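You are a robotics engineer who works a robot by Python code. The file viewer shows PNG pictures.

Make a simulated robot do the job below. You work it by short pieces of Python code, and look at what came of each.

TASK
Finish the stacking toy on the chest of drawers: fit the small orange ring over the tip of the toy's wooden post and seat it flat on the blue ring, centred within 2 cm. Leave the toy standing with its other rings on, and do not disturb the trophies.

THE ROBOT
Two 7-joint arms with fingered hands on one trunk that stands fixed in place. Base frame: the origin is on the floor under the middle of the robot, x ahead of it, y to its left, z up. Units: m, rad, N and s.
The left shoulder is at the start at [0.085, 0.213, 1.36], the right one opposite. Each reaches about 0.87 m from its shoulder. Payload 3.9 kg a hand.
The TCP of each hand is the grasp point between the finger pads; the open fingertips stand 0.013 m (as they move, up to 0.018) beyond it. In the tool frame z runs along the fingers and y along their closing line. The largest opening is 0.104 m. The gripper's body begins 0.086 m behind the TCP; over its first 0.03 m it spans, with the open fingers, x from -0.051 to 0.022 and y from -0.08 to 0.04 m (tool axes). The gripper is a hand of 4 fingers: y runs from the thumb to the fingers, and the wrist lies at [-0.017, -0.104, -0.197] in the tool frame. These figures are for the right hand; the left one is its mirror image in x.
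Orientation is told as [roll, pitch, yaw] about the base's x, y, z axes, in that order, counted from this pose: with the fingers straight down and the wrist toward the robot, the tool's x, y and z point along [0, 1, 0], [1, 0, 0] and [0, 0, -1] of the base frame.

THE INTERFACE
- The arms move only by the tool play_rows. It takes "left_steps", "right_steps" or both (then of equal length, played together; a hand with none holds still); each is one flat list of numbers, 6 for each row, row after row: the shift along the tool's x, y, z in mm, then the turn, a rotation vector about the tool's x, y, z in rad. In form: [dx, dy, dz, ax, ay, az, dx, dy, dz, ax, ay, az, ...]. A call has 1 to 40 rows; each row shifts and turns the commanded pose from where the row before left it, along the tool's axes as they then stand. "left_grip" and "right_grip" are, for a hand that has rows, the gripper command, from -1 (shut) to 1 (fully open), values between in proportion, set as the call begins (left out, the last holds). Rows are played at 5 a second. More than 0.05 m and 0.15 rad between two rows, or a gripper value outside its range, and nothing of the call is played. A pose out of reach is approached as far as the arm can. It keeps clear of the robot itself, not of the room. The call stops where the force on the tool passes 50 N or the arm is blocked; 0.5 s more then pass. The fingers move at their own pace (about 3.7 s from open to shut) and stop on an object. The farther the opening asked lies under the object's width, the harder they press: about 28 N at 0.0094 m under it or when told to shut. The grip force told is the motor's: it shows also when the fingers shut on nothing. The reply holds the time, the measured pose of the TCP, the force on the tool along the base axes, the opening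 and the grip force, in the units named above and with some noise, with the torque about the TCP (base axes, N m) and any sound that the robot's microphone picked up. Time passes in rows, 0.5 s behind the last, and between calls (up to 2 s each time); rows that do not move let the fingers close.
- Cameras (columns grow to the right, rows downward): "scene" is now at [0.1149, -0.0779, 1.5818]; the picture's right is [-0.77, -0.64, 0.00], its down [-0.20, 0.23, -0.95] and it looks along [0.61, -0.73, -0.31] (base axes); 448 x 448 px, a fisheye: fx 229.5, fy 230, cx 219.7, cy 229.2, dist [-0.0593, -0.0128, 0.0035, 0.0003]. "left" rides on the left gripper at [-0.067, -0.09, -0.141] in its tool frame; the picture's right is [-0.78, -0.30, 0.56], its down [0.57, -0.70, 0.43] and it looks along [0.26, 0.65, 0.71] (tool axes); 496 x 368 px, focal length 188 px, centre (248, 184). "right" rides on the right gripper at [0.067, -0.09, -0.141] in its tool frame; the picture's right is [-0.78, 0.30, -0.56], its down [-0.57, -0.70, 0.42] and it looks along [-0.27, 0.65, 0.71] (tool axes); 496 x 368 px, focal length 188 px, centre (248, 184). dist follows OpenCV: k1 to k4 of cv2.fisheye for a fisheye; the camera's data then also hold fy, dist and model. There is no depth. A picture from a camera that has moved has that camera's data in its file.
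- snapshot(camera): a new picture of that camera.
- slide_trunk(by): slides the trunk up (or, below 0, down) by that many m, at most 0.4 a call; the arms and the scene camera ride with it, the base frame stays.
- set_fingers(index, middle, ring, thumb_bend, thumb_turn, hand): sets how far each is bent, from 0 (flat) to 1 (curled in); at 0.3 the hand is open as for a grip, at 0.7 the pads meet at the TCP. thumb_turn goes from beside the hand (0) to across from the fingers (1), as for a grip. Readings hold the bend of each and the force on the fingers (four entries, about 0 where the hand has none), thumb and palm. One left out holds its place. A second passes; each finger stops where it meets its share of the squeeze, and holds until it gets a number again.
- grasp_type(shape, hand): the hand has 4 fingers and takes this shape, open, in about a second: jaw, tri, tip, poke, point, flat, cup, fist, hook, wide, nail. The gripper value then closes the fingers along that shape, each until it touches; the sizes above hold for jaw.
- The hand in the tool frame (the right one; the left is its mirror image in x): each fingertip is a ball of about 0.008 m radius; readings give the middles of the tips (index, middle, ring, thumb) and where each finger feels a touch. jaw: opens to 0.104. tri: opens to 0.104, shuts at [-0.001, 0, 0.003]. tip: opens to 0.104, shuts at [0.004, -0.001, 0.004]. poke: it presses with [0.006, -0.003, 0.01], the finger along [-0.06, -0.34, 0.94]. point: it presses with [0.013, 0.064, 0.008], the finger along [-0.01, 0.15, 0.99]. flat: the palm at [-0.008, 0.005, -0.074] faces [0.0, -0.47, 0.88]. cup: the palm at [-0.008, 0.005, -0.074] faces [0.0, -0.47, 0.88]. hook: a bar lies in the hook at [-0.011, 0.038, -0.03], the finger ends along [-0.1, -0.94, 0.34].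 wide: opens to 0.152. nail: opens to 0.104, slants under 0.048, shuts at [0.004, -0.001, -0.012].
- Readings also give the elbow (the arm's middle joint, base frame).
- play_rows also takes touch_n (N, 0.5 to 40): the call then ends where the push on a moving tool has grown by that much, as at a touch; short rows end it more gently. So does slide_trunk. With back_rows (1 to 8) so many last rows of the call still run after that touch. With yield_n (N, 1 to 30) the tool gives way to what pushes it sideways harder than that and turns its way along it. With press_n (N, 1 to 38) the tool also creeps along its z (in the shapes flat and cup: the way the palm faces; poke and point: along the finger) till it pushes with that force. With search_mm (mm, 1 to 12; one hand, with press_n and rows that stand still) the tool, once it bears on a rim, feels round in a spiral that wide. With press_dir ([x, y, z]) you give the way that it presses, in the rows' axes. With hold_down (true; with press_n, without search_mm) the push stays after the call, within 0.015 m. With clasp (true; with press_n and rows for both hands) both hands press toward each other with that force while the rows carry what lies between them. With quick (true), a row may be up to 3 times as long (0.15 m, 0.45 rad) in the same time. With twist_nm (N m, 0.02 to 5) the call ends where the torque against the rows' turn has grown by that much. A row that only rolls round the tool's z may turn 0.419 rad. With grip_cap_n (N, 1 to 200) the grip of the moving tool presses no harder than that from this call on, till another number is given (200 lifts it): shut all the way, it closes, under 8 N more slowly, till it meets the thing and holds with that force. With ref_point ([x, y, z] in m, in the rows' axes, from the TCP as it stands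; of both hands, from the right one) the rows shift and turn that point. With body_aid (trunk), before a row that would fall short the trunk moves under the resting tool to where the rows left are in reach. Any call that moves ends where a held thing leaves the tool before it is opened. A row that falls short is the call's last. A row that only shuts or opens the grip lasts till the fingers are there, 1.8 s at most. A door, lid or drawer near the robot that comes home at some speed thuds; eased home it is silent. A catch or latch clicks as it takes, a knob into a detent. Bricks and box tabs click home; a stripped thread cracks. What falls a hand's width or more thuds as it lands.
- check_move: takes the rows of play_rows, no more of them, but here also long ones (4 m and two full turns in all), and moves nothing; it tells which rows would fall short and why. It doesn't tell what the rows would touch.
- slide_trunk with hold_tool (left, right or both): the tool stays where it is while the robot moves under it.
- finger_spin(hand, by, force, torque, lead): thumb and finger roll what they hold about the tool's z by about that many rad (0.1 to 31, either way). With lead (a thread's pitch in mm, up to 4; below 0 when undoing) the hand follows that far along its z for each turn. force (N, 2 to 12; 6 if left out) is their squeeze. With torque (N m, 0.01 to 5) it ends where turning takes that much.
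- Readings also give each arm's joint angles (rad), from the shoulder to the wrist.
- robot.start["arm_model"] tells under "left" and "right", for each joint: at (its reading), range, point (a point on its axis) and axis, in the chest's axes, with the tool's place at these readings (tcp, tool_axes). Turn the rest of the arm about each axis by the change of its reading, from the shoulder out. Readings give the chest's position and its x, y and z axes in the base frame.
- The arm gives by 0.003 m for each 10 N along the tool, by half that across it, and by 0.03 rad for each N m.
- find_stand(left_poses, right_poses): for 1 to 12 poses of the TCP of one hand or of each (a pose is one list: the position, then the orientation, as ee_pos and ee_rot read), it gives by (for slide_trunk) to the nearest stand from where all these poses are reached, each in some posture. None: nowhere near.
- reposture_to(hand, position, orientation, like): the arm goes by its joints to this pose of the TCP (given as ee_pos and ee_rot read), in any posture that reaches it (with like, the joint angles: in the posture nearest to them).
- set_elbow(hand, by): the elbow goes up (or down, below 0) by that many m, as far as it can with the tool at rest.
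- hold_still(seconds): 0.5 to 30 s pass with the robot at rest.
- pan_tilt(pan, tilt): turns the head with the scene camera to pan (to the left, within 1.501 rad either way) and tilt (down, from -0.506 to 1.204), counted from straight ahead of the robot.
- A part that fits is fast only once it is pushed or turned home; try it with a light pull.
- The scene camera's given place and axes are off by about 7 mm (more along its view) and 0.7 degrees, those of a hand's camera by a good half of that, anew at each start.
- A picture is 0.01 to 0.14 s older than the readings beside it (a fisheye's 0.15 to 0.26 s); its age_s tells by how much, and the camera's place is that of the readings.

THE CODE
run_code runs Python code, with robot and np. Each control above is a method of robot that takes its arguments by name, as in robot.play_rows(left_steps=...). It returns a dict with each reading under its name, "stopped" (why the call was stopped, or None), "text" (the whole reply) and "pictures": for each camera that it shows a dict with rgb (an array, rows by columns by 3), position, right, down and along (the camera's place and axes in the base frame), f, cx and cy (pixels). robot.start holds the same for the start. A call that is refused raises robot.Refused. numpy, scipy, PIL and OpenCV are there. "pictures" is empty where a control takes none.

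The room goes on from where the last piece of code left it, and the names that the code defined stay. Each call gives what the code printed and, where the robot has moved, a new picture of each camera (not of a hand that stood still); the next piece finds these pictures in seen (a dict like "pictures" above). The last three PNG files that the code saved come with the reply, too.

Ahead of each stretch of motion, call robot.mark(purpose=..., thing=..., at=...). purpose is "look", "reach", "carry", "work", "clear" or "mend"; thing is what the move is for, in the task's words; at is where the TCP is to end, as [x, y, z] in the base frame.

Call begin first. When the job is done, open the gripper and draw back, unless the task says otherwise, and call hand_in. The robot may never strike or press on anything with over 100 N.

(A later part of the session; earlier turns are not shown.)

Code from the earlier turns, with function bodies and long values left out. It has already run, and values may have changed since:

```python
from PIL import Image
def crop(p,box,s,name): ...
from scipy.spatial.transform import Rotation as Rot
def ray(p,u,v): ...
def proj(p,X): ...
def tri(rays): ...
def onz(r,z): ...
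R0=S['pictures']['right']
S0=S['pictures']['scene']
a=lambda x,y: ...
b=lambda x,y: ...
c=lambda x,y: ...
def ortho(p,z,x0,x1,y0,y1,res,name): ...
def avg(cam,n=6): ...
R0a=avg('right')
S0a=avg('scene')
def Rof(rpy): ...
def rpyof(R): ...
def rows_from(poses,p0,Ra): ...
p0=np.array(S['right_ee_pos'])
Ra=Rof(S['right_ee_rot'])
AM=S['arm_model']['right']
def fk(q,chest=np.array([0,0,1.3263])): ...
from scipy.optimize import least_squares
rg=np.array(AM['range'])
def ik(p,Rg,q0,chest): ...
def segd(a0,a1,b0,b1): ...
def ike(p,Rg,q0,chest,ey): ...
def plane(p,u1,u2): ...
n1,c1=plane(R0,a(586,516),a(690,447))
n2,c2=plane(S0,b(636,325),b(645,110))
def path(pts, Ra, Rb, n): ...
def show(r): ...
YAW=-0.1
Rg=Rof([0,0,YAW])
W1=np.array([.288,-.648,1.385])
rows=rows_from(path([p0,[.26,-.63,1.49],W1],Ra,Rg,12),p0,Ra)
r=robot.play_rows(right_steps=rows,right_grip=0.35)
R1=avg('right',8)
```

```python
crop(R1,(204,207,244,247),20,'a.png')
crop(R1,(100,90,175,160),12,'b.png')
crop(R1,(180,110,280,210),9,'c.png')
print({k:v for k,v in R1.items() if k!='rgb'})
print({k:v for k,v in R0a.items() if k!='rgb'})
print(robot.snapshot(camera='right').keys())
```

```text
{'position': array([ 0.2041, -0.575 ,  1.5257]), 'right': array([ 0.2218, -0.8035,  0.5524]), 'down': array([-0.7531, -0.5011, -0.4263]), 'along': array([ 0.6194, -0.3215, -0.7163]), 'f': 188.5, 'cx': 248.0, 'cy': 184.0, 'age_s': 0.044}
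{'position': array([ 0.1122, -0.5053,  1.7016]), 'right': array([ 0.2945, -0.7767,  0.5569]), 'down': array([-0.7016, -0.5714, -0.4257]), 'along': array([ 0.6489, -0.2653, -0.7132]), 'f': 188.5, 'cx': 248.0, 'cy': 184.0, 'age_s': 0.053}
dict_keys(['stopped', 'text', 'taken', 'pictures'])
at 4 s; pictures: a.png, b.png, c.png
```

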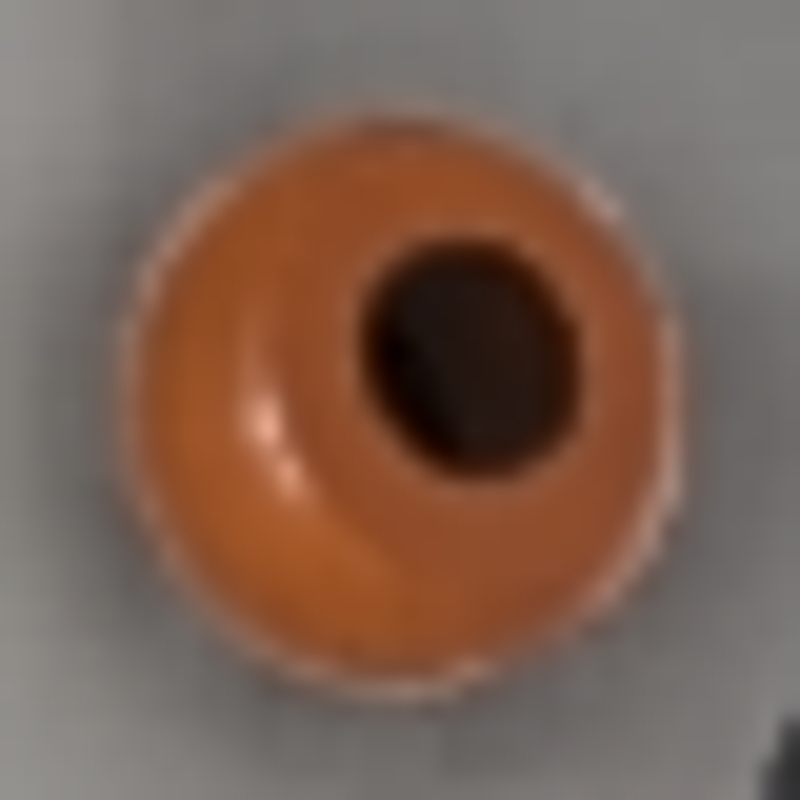

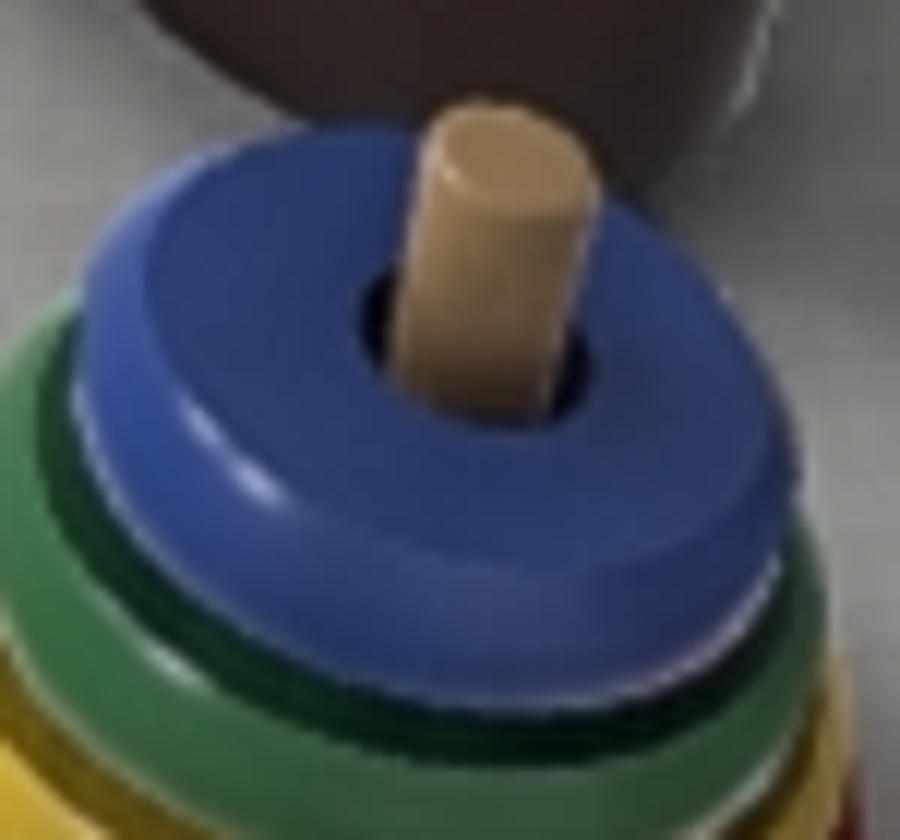

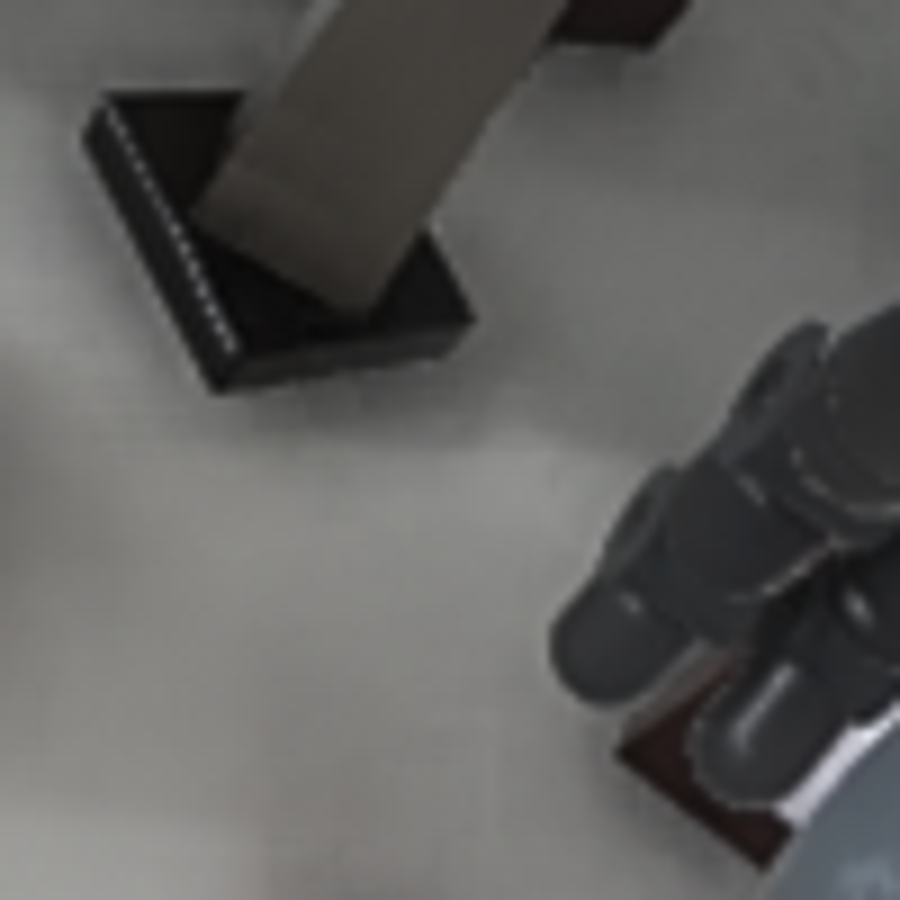

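```python
def cp(x0,y0,s): return lambda x,y:(x0+x/s-.5,y0+y/s-.5)
r1r=cp(204,207,20);r1p=cp(100,90,12);r1o=cp(180,110,9);r0r=cp(210,213,20);r0p=cp(158,160,16);s0p=cp(240,238,16)
obs={'post':[(R0a,r0p(655,200)),(R1,r1p(515,160)),(S0a,s0p(428,172))],
'bluehole':[(R0a,r0p(590,280)),(R1,r1p(476,345)),(S0a,s0p(415,300))],
'ob1':[(R0a,a(457,388)),(R1,r1o(215,396))],
'ob2':[(R0a,a(420,298)),(R1,r1o(82,138)),(S0a,b(390,398))],
'frame':[(R0a,cp(235,185,16)(186,462)),(R1,r1o(614,752)),(S0a,cp(260,200,16)(275,885))],
'hole':[(R0a,r0r(447,385)),(R1,r1r(471,358))],
'ring':[(R0a,r0r(408,406)),(R1,r1r(400,402))]}
for k,o in obs.items():
    print(k,tri([ray(p,*uv) for p,uv in o[:2]]),tri([ray(p,*uv) for p,uv in o]))
tp=np.array(r['right_ee_pos']);tR=Rof(r['right_ee_rot'])
print(tR.T@(R1['position']-tp), tR.T@R1['right'],tR.T@R1['down'],tR.T@R1['along'])
print(Ra.T@(R0['position']-p0), Ra.T@R0['right'],Ra.T@R0['down'],Ra.T@R0['along'])
print(proj(R1,[tp+tR@np.array(f) for f in r['right_fingertips']]), r1o(606,648),r1o(748,752))
```

```text
post (array([ 0.3509, -0.5143,  1.3767]), [0.001478646228408562, 0.001478646228408629]) (array([ 0.3434, -0.5159,  1.383 ]), [0.0038620074089592777, 0.0006965869107117224, 0.0034195029594362514])
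bluehole (array([ 0.35  , -0.5143,  1.3557]), [0.0010240758385960393, 0.0010240758385960849]) (array([ 0.3432, -0.5157,  1.3623]), [0.003058901014580495, 0.0007730571305326707, 0.0027692128063114036])
ob1 (array([ 0.4318, -0.5923,  1.27  ]), [0.0012813424766750243, 0.0012813424766752375]) (array([ 0.4318, -0.5923,  1.27  ]), [0.0012813424766750243, 0.0012813424766752375])
ob2 (array([ 0.4632, -0.5466,  1.278 ]), [0.0014945390306937987, 0.0014945390306936746]) (array([ 0.4525, -0.5468,  1.2891]), [0.0024450042848369485, 0.001774401066238802, 0.0007599373553305624])
frame (array([ 0.4142, -0.6997,  1.2599]), [0.0005713762543202181, 0.0005713762543201644]) (array([ 0.3894, -0.6849,  1.2924]), [0.002168152060595193, 0.0010093077223166603, 0.0014688223426757975])
hole (array([ 0.2566, -0.6163,  1.4203]), [0.00016637648434803985, 0.00016637648434793162]) (array([ 0.2566, -0.6163,  1.4203]), [0.00016637648434803985, 0.00016637648434793162])
ring (array([ 0.2751, -0.6309,  1.3762]), [7.168776520990937e-05, 7.16877652097719e-05]) (array([ 0.2751, -0.6309,  1.3762]), [7.168776520990937e-05, 7.16877652097719e-05])
[ 0.0668 -0.0915 -0.1405] [-0.7749  0.2965 -0.5581] [-0.5733 -0.7017  0.423 ] [-0.2663  0.6478  0.7138]
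[ 0.0655 -0.0896 -0.1426] [-0.7773  0.2951 -0.5558] [-0.571  -0.702   0.4256] [-0.2646  0.6482  0.7141]
[[250.6253 183.4814]
 [265.3978 193.9854]
 [317.7423 227.531 ]
 [231.2302 266.4297]] (246.83333333333331, 181.5) (262.6111111111111, 193.05555555555554)
at 4 s; pictures: none, as the robot has not moved
```

```python
def cropg(p,box,s,name,g=.6):
    im=(255*(np.asarray(p['rgb'],float)/255)**g).astype(np.uint8)
    im=Image.fromarray(im).crop(box); im=im.resize((im.width*s,im.height*s),Image.BICUBIC); im.save(name)
L0a=avg('left',6)
cropg(S0a,(125,215,285,365),7,'a.png')
cropg(R0a,(80,60,290,200),6,'b.png')
cropg(R1,(0,0,310,170),4,'c.png')
```

```text
at 4 s; pictures: a.png, b.png, c.png
```

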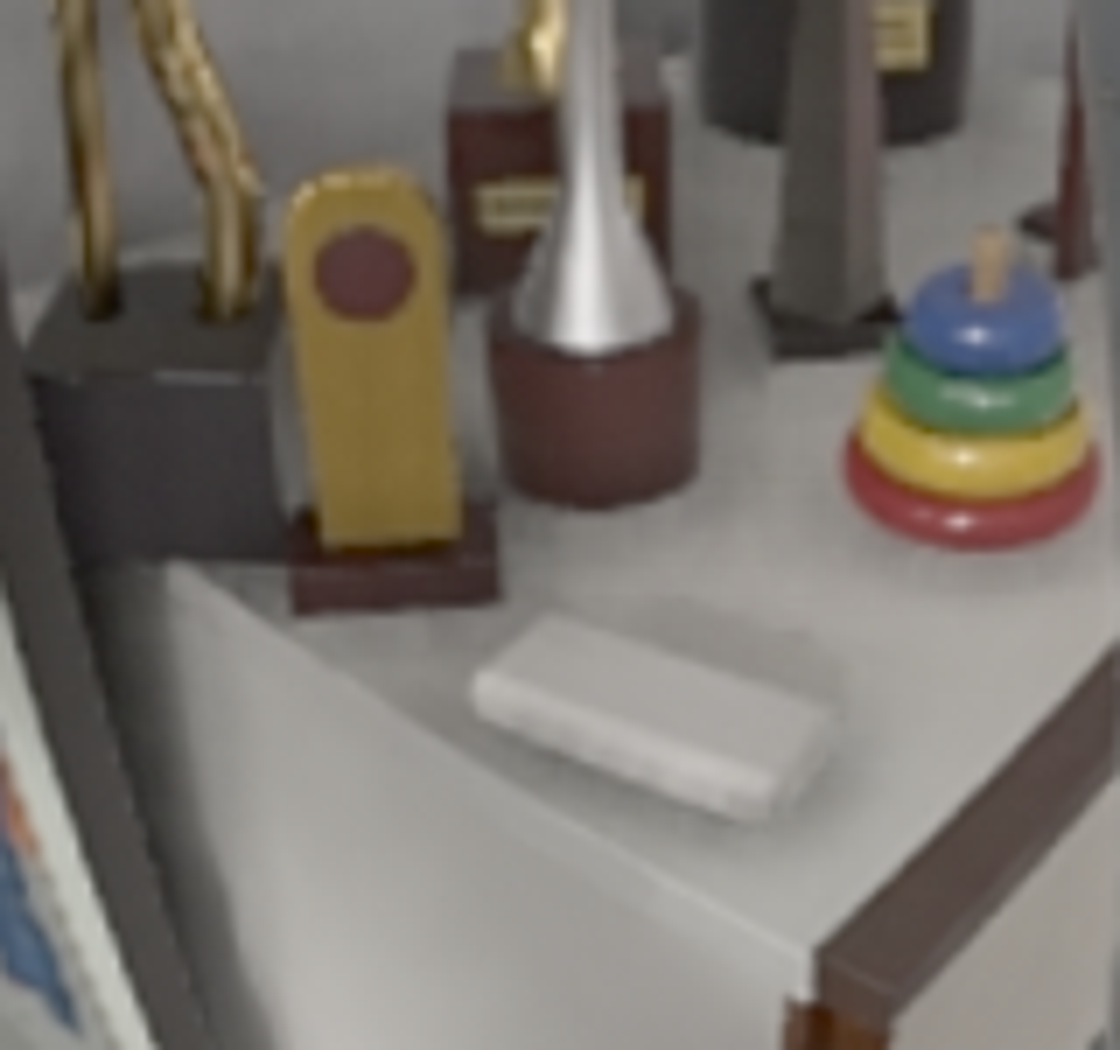

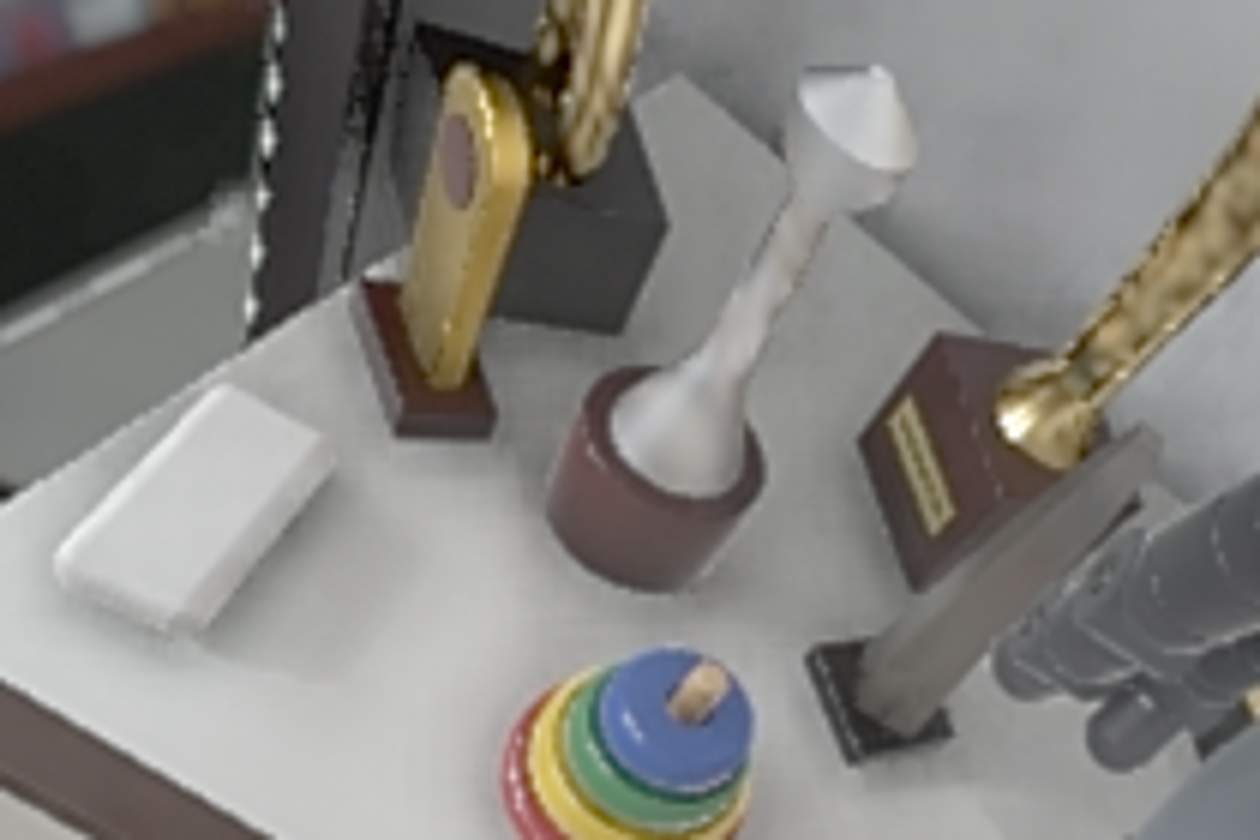

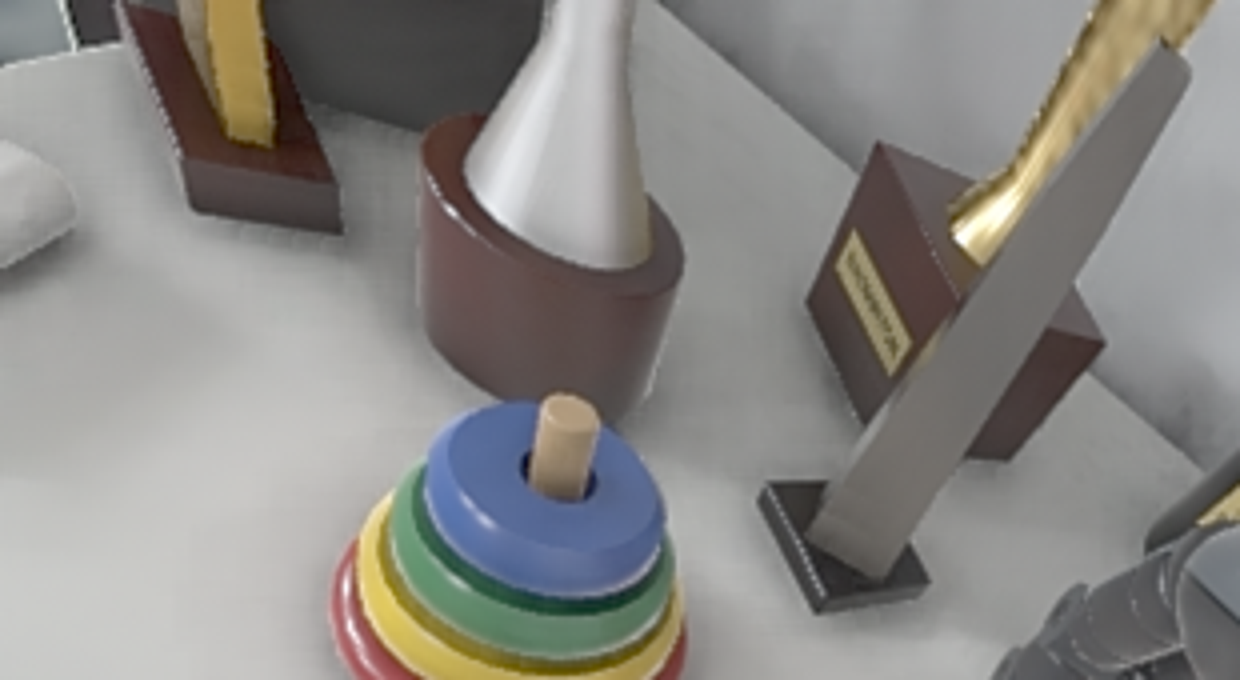

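```python
cropg(L0a,(356,0,496,190),6,'a.png')
cropg(R0a,(195,140,305,315),6,'b.png')
cropg(R1,(195,140,305,315),6,'c.png')
```

```text
at 4 s; pictures: a.png, b.png, c.png
```

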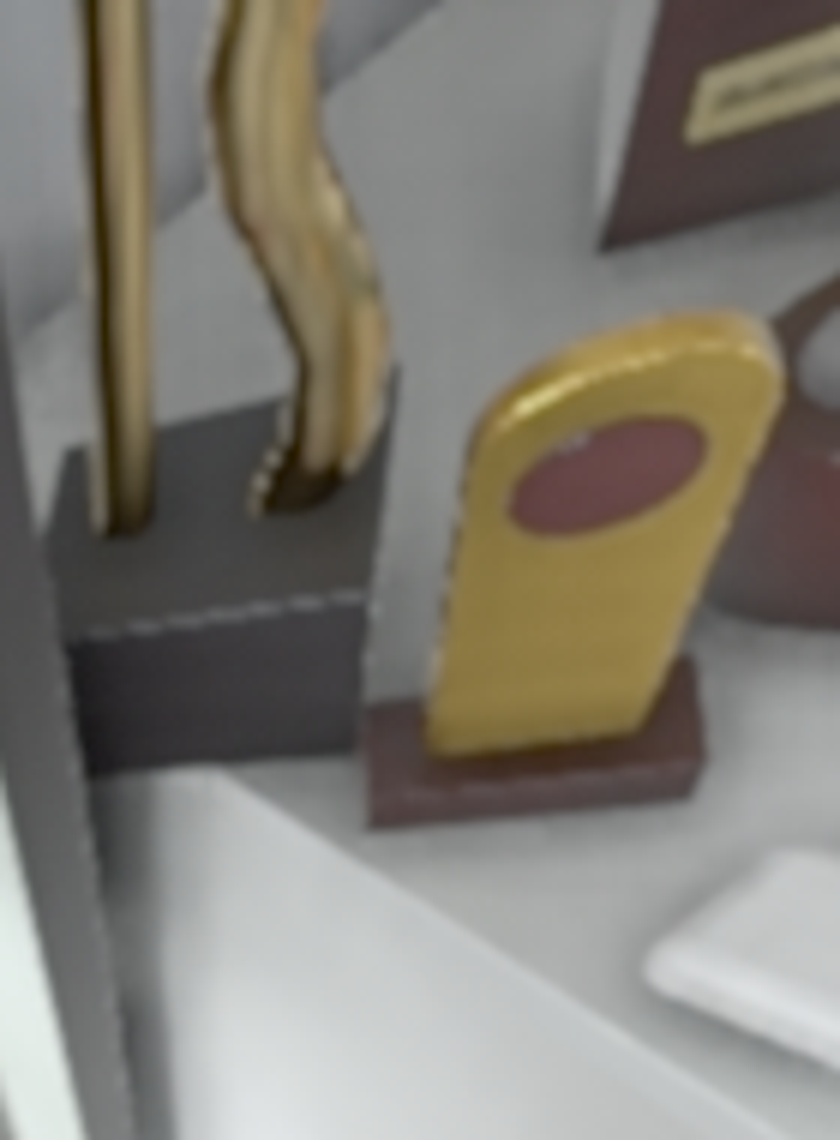

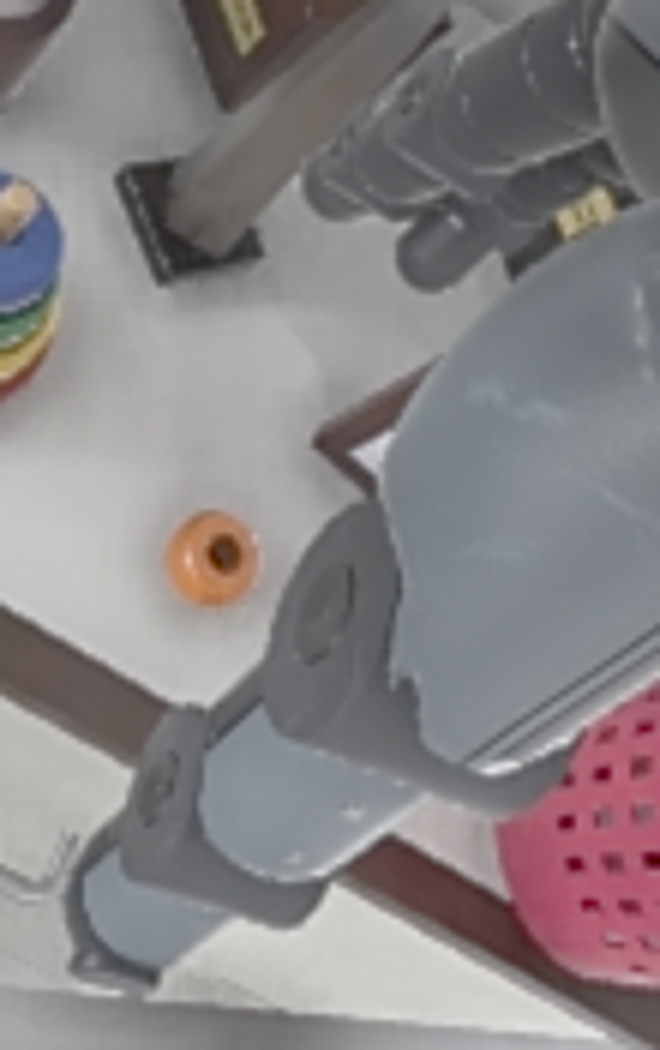

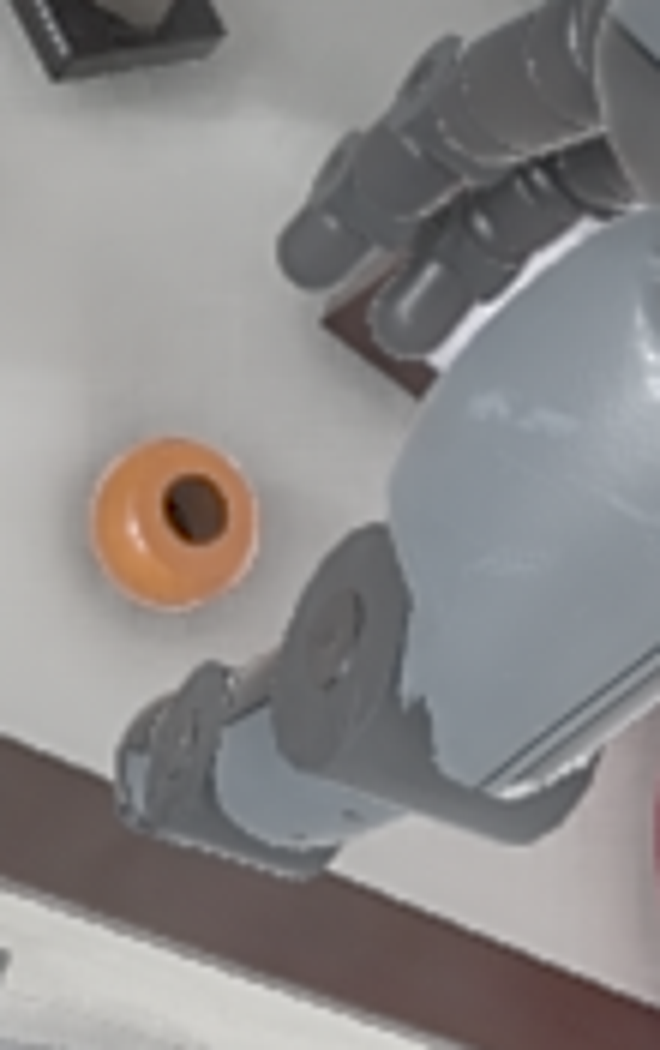

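```python
def cp(x0,y0,s): return lambda x,y:(x0+x/s,y0+y/s)
r1r=cp(204,207,20);r1p=cp(100,90,12);r1o=cp(180,110,9);r0r=cp(210,213,20);r0p=cp(158,160,16);s0p=cp(240,238,16)
sA=cp(125,215,7);r0A=cp(80,60,6);r1A=cp(0,0,4);lA=cp(356,0,6);fA=cp(195,140,6)
views={'S':(S0a,'s'),'L':(L0a,'l'),'R0':(R0a,'r'),'R1':(R1,'r')}
OB={
'post':{'R0':r0p(655,200),'R1':r1p(515,160),'S':s0p(428,168)},
'blue':{'R0':r0p(590,280),'R1':r1p(476,345),'S':s0p(415,295)},
'T_yl':{'S':sA(296,617),'L':lA(368,830),'R0':r0A(351,312),'R1':r1A(128,52)},
'T_yr':{'S':sA(499,601),'L':lA(694,798),'R0':r0A(394,437),'R1':r1A(190,212)},
'T_yb':{'R0':r0A(492,440),'R1':r1A(344,235)},
'disc':{'S':sA(365,274),'L':lA(607,476),'R0':r0A(457,160)},
'T_rl':{'S':sA(455,298),'L':lA(600,252),'R0':r0A(857,440),'R1':r1A(805,302)},
'rtl':{'S':sA(447,108),'R0':r0A(940,332),'R1':r1A(880,140)},
'lab1':{'S':sA(479,229),'L':lA(686,146),'R0':r0A(888,420),'R1':r1A(835,265)},
'lab2':{'S':sA(477,183),'L':lA(703,71),'R0':r0A(908,395),'R1':r1A(854,230)},
'T_o1':{'S':sA(775,360),'R0':r0A(805,660),'R1':r1o(80,138)},
'T_o2':{'R0':r0A(851,767),'R1':r1o(215,397)},
'o3':{'R0':r0A(955,735),'R1':r1o(477,320)},
'T_fr':{'R0':fA(310,442),'R1':r1o(612,752)},
'T_c':{'R0':(58,160.5),'S':sA(816,950)},
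'hole':{'R0':r0r(447,385),'R1':r1r(471,358)},
}
# nominal camera in tool frame
cR=np.array([[-0.776,0.296,-0.557],[-0.572,-0.702,0.424],[-0.2655,0.648,0.714]]).T
u_,_,v_=np.linalg.svd(cR);cR=u_@v_;cP=np.array([.067,-.090,-.141])
CT=dict(position=cP,right=cR[:,0],down=cR[:,1],along=cR[:,2],f=188.5,cx=248.,cy=184.)
FT=[([0.0104,0.0424,0.0038],r1o(606,648)),([-0.0108,0.043,0.0038],r1o(748,752)),([-0.0109,0.0603,0.004],fA(433,257)),([.0115,.0589,.0034],fA(338,188))]
def adj(p,e):
    A=np.stack([p['right'],p['down'],p['along']],1);q=dict(p)
    q['position']=p['position']+A@e[:3];A=A@Rot.from_rotvec(e[3:]).as_matrix()
    q['right'],q['down'],q['along']=A.T;return q
def BA(extra=None,verbose=True):
    vk=list(views);pk=list(OB)
    X0=[]
    for k in pk:
        X=tri([ray(views[v][0],*uv) for v,uv in OB[k].items()])[0]
        if k=='hole': X=np.array([.315,-.661,1.305])
        X0+=list(X)
    x0=np.r_[np.zeros(18+6*len(vk)),1.283,X0]
    def unpack(x):
        M={'s':x[:6],'l':x[6:12],'r':x[12:18]};E={v:x[18+6*i:24+6*i] for i,v in enumerate(vk)}
        n=18+6*len(vk);return M,E,x[n],{k:x[n+1+3*i:n+4+3*i] for i,k in enumerate(pk)}
    def f(x):
        M,E,z,P=unpack(x);res=[M['s']/np.r_[.004,.004,.007,[.008]*3],M['l']/np.r_[.0025,.0025,.004,[.005]*3],M['r']/np.r_[.0025,.0025,.004,[.005]*3]]
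        C={v:adj(views[v][0],M[views[v][1]]+E[v]) for v in vk}
        for v in vk: res.append(E[v]/np.r_[[.0006]*3,[.0012]*3])
        for k in pk:
            for v,uv in OB[k].items(): res.append((proj(C[v],P[k])[0]-uv)/.5)
            if k.startswith('T_'): res.append([(P[k][2]-z)/.0007])
        res.append([(P['hole'][2]-z-.024)/.01])
        ct=adj(CT,M['r'])
        for X,uv in FT: res.append((proj(ct,np.array(X))[0]-uv)/2.0)
        if extra: res.append(extra(M,E,z,P))
        return np.concatenate(res)
    s=least_squares(f,x0,loss='soft_l1',f_scale=2,x_scale=.001)
    sd=np.sqrt(np.diag(np.linalg.inv(s.jac.T@s.jac)))
    M,E,z,P=unpack(s.x);sM,sE,sz,sP=unpack(sd)
    C={v:adj(views[v][0],M[views[v][1]]+E[v]) for v in vk}
    print('cost',s.cost,'z',z,sz);print(M,sM['r'])
    if verbose:
        for k in pk: print(k,P[k],sP[k],{v:(proj(C[v],P[k])[0]-uv).round(1).tolist() for v,uv in OB[k].items()})
    print([(proj(adj(CT,M['r']),np.array(X))[0]-uv).round(1) for X,uv in FT])
    return M,C,z,P
M,C,zt,P=BA()
for h in [.02,.024,.028]:
    print(h,onz(ray(C['R1'],*r1r(471,358)),zt+h),onz(ray(C['R1'],*r1r(400,402)),zt+h/2))
```

```text
cost 16.97582049943929 z 1.2783737658679806 0.0032649246086852908
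{'s': array([-0.0021, -0.0025,  0.007 , -0.0084, -0.0062,  0.0024]), 'l': array([-0.0008,  0.0014, -0.0028,  0.0015,  0.0024,  0.0018]), 'r': array([ 0.0026,  0.0013,  0.0036, -0.0042, -0.0019, -0.001 ])} [0.0012 0.0011 0.0031 0.0032 0.0036 0.0036]
post [ 0.3492 -0.5198  1.3761] [0.0026 0.0016 0.0029] {'R0': [-0.1, 0.3], 'R1': [0.0, -0.0], 'S': [-0.2, -0.2]}
blue [ 0.3489 -0.5198  1.355 ] [0.0026 0.0016 0.003 ] {'R0': [0.2, -0.0], 'R1': [-0.1, -0.0], 'S': [0.1, 0.1]}
T_yl [ 0.4705 -0.3133  1.2788] [0.003  0.0019 0.0033] {'S': [-0.3, -0.4], 'L': [0.1, 0.3], 'R0': [-0.2, -0.8], 'R1': [-0.0, 0.7]}
T_yr [ 0.4272 -0.3648  1.2783] [0.0028 0.0018 0.0033] {'S': [0.6, 0.2], 'L': [-0.1, 0.3], 'R0': [0.2, 0.5], 'R1': [0.2, -0.6]}
T_yb [ 0.4565 -0.3901  1.2783] [0.0031 0.0019 0.0033] {'R0': [0.1, 0.3], 'R1': [-0.0, -0.2]}
disc [ 0.4577 -0.3459  1.3916] [0.0029 0.0018 0.0029] {'S': [-0.1, -0.2], 'L': [-0.1, -0.1], 'R0': [-0.3, 0.4]}
T_rl [ 0.6076 -0.5131  1.2781] [0.0039 0.002  0.0033] {'S': [-0.2, -0.2], 'L': [0.2, 0.1], 'R0': [-0.2, -0.1], 'R1': [0.1, -0.1]}
rtl [ 0.6066 -0.5143  1.3663] [0.0041 0.0019 0.0031] {'S': [-0.0, -0.0], 'R0': [-0.2, -0.0], 'R1': [0.1, 0.0]}
lab1 [ 0.5964 -0.5202  1.3108] [0.0038 0.002  0.0032] {'S': [0.0, 0.2], 'L': [-0.2, -0.4], 'R0': [-0.1, 0.2], 'R1': [-0.2, 0.1]}
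lab2 [ 0.5978 -0.5213  1.3311] [0.0038 0.002  0.0031] {'S': [-0.0, 0.3], 'L': [0.1, 0.1], 'R0': [0.2, 0.2], 'R1': [0.1, -0.3]}
T_o1 [ 0.4592 -0.5523  1.2786] [0.0032 0.0018 0.0033] {'S': [0.1, 0.5], 'R0': [-0.3, -0.3], 'R1': [0.3, 0.1]}
T_o2 [ 0.4221 -0.5969  1.2784] [0.0031 0.0019 0.0033] {'R0': [-0.3, 0.1], 'R1': [0.2, -0.1]}
o3 [ 0.4657 -0.6332  1.2911] [0.0093 0.003  0.009 ] {'R0': [0.2, 0.0], 'R1': [-0.1, -0.0]}
T_fr [ 0.3983 -0.6952  1.2784] [0.0031 0.0025 0.0033] {'R0': [-0.2, -0.1], 'R1': [0.1, 0.1]}
T_c [ 0.2628 -0.306   1.2782] [0.0025 0.0019 0.0033] {'R0': [-0.1, -0.1], 'S': [0.0, -0.1]}
hole [ 0.3155 -0.6673  1.3017] [0.0056 0.0045 0.0105] {'R0': [0.1, -0.3], 'R1': [-0.1, 0.1]}
[array([0.9, 0.7]), array([ 0.3, -0.1]), array([-0.1, -0.3]), array([0.7, 0.4])]
0.02 [ 0.3174 -0.6686  1.2984] [ 0.3169 -0.6685  1.2884]
0.024 [ 0.3154 -0.667   1.3024] [ 0.3159 -0.6677  1.2904]
0.028 [ 0.3135 -0.6655  1.3064] [ 0.315  -0.667   1.2924]
at 4 s; pictures: none, as the robot has not moved
```

```python
W2=np.array([.3165,-.667,1.322])
pc=np.array(r['right_ee_pos']);Rc=Rof(r['right_ee_rot'])
rows=rows_from(path([pc,[.3165,-.667,1.355],W2],Rc,Rg,7),pc,Rc)
robot.mark(purpose='reach',thing='small orange ring',at=[.3165,-.667,1.294])
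r1=r
r=robot.play_rows(right_steps=rows);show(r);r2=r
R2=avg('right',8)
cropg(R2,(180,160,290,280),8,'a.png');cropg(R2,(0,0,310,200),4,'b.png')
```

```text
clock: 5.6
right_ee_pos: [0.3164, -0.6676, 1.3239]
right_ee_rot: [-0.006, 0.0, -0.108]
right_force: [-0.3, 0.3, 0.0]
right_wrist_torque: [0.0, 0.0, 0.02]
right_grip_width: 0.0702
right_finger_force: 0.0
right_shape: tri
right_bend: [0.43, 0.43, 0.95, 0.43, 0.99]
right_finger forces: [0.1, 0.0, 0.0, 0.0, 0.0, 0.0]
right_fingertips: [[0.0104, 0.0424, 0.0038], [-0.0108, 0.043, 0.0038], [-0.0301, -0.0073, -0.055], [-0.0007, -0.0441, 0.0024]]
right_joint angles: [2.367, 0.819, 1.745, 1.719, 1.377, 1.449, 1.21]
right_elbow: [0.2566, -0.3245, 1.5693]
right joints allow a turn about the tool's z of: [1.745, -1.222]
trunk travel left (down, up): [-0.78, 0.16]
chest position: [-0.0002, -0.0, 1.3266]
chest axes: [[1.0, 0.0, -0.0002], [0.0, 1.0, 0.0], [0.0002, 0.0, 1.0]]
head pan, tilt: [-0.876, 0.311]
at 6 s; pictures: scene, right, a.png, b.png
```

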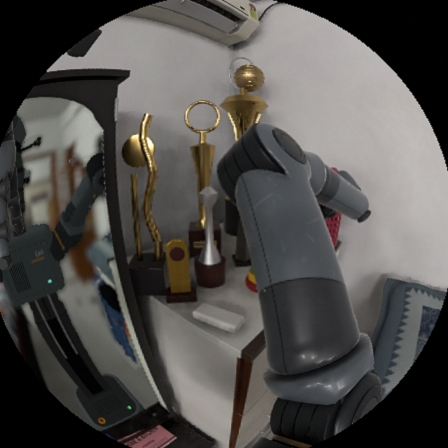

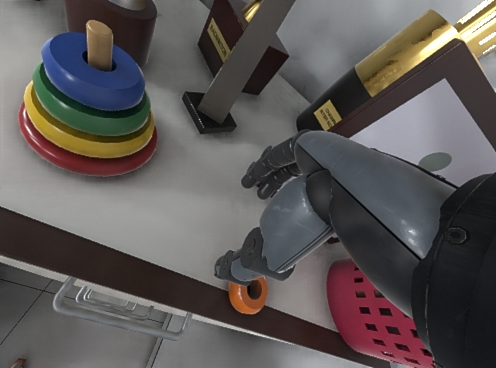

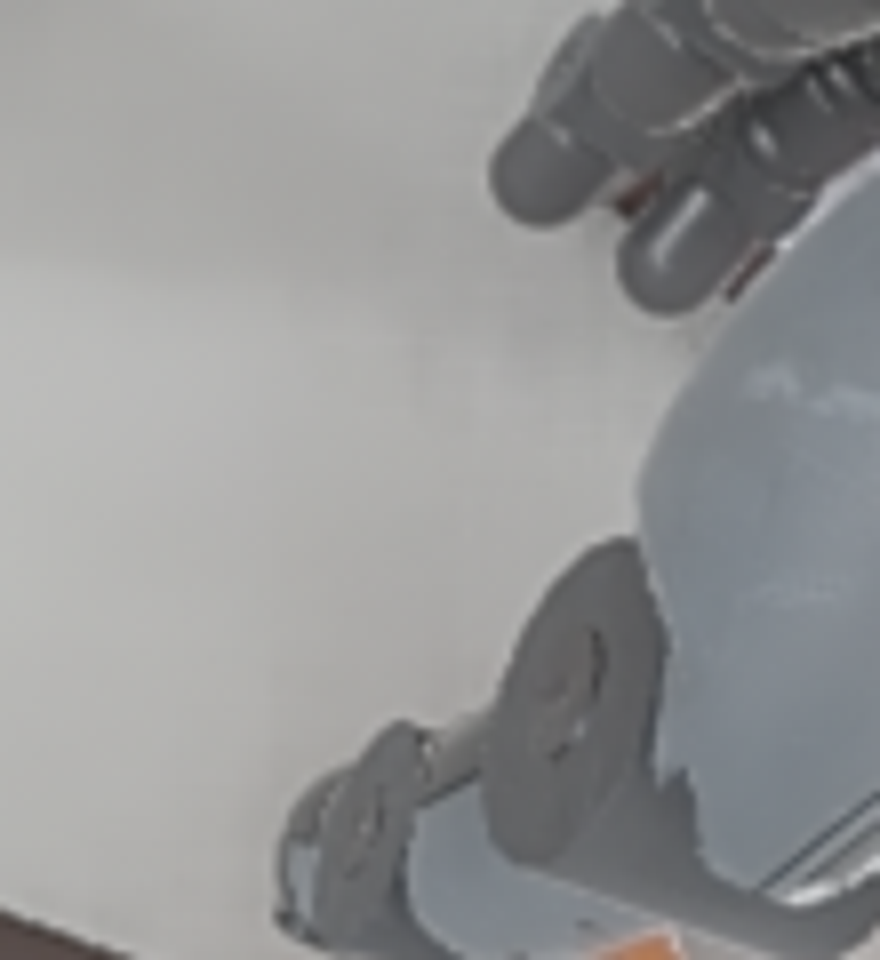

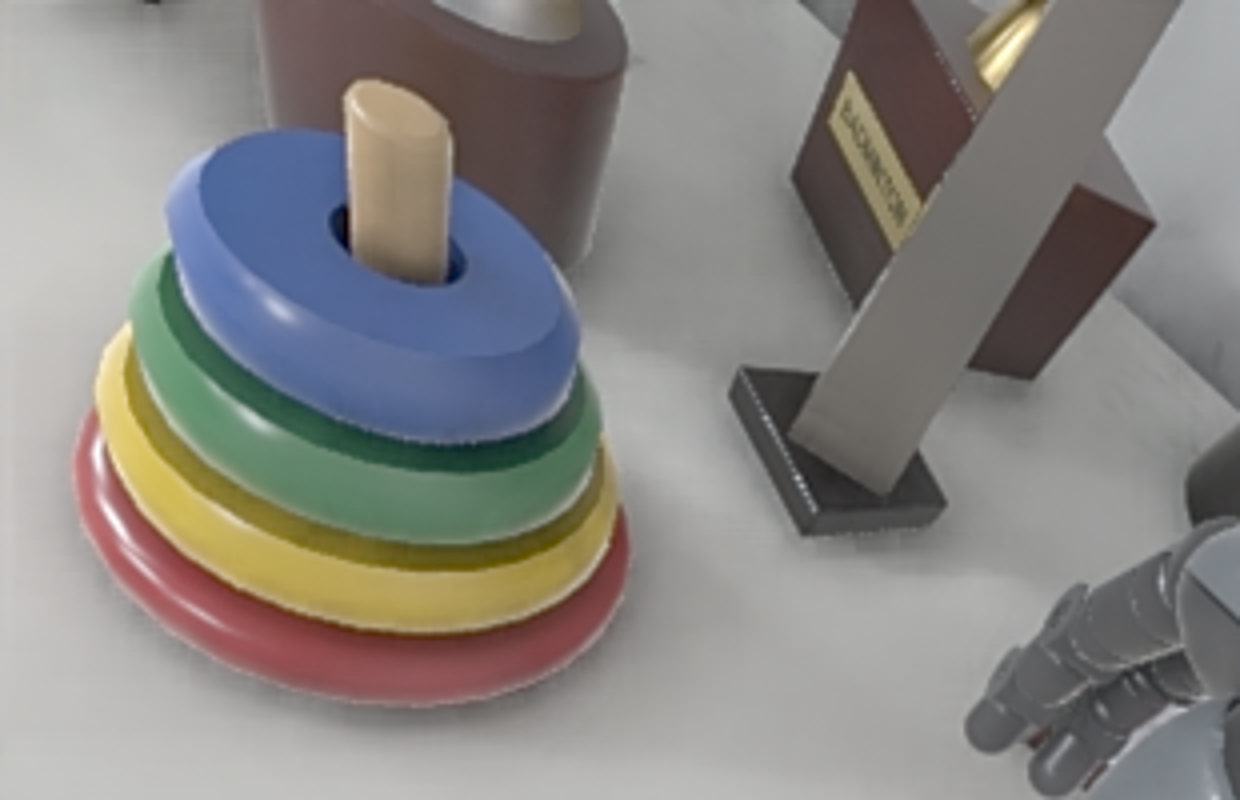

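```python
R2b=avg('right',6)
cropg(R2b,(218,265,278,325),15,'a.png')
C2=adj(R2,M['r'])
print('expected px',proj(C2,[.3165,-.668,zt+.011]))
print('now',onz(ray(C2,248,295),zt+.011))
print('tri with R1',tri([ray(C2,248,295),ray(C['R1'],*r1r(400,402))]))
print('edge',[onz(ray(C2,*q),zt) for q in [(100,243),(300,320),(100,277),(300,350)]])
cropg(R2b,(100,200,420,368),4,'b.png')
print(r2['pictures'].keys())
if 'right' in r2['pictures']: cropg(r2['pictures']['right'],(218,265,278,325),15,'c.png')
print(r2['text'])
```

```text
expected px [[229.3706 227.7604]]
now [ 0.2636 -0.7068  1.2894]
tri with R1 (array([ 0.2384, -0.6047,  1.4502]), [0.003164666792923245, 0.0031646667929231495])
edge [array([ 0.2634, -0.5744,  1.2784]), array([ 0.2602, -0.7888,  1.2784]), array([ 0.2433, -0.5876,  1.2784]), array([ 0.2344, -0.7905,  1.2784])]
dict_keys([])
clock: 5.6
left_ee_pos: [0.3699, -0.0408, 1.5307]
left_ee_rot: [-0.002, -0.001, -0.001]
left_force: [0.1, 0.7, -0.4]
left_wrist_torque: [0.0, 0.0, 0.01]
left_grip_width: 0.1037
left_finger_force: 0.1
left_shape: jaw
left_bend: [0.3, 0.3, 0.3, 0.3, 0.98]
left_finger forces: [0.0, 0.0, 0.0, 0.0, 0.0, 0.1]
left_fingertips: [[-0.0126, 0.0588, 0.0028], [0.0113, 0.0599, 0.0043], [0.035, 0.0605, 0.0006], [0.0003, -0.0596, 0.0009]]
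left_joint angles: [2.307, 0.853, -1.056, 1.475, -1.412, 1.925, -1.951]
left_elbow: [0.2654, 0.2831, 1.5764]
right_ee_pos: [0.3164, -0.6676, 1.3239]
right_ee_rot: [-0.006, 0.0, -0.108]
right_force: [-0.3, 0.3, 0.0]
right_wrist_torque: [0.0, 0.0, 0.02]
right_grip_width: 0.0702
right_finger_force: 0.0
right_shape: tri
right_bend: [0.43, 0.43, 0.95, 0.43, 0.99]
right_finger forces: [0.1, 0.0, 0.0, 0.0, 0.0, 0.0]
right_fingertips: [[0.0104, 0.0424, 0.0038], [-0.0108, 0.043, 0.0038], [-0.0301, -0.0073, -0.055], [-0.0007, -0.0441, 0.0024]]
right_joint angles: [2.367, 0.819, 1.745, 1.719, 1.377, 1.449, 1.21]
right_elbow: [0.2566, -0.3245, 1.5693]
right joints allow a turn about the tool's z of: [1.745, -1.222]
trunk travel left (down, up): [-0.78, 0.16]
chest position: [-0.0002, -0.0, 1.3266]
chest axes: [[1.0, 0.0, -0.0002], [0.0, 1.0, 0.0], [0.0002, 0.0, 1.0]]
head pan, tilt: [-0.876, 0.311]
at 6 s; pictures: a.png, b.png
```

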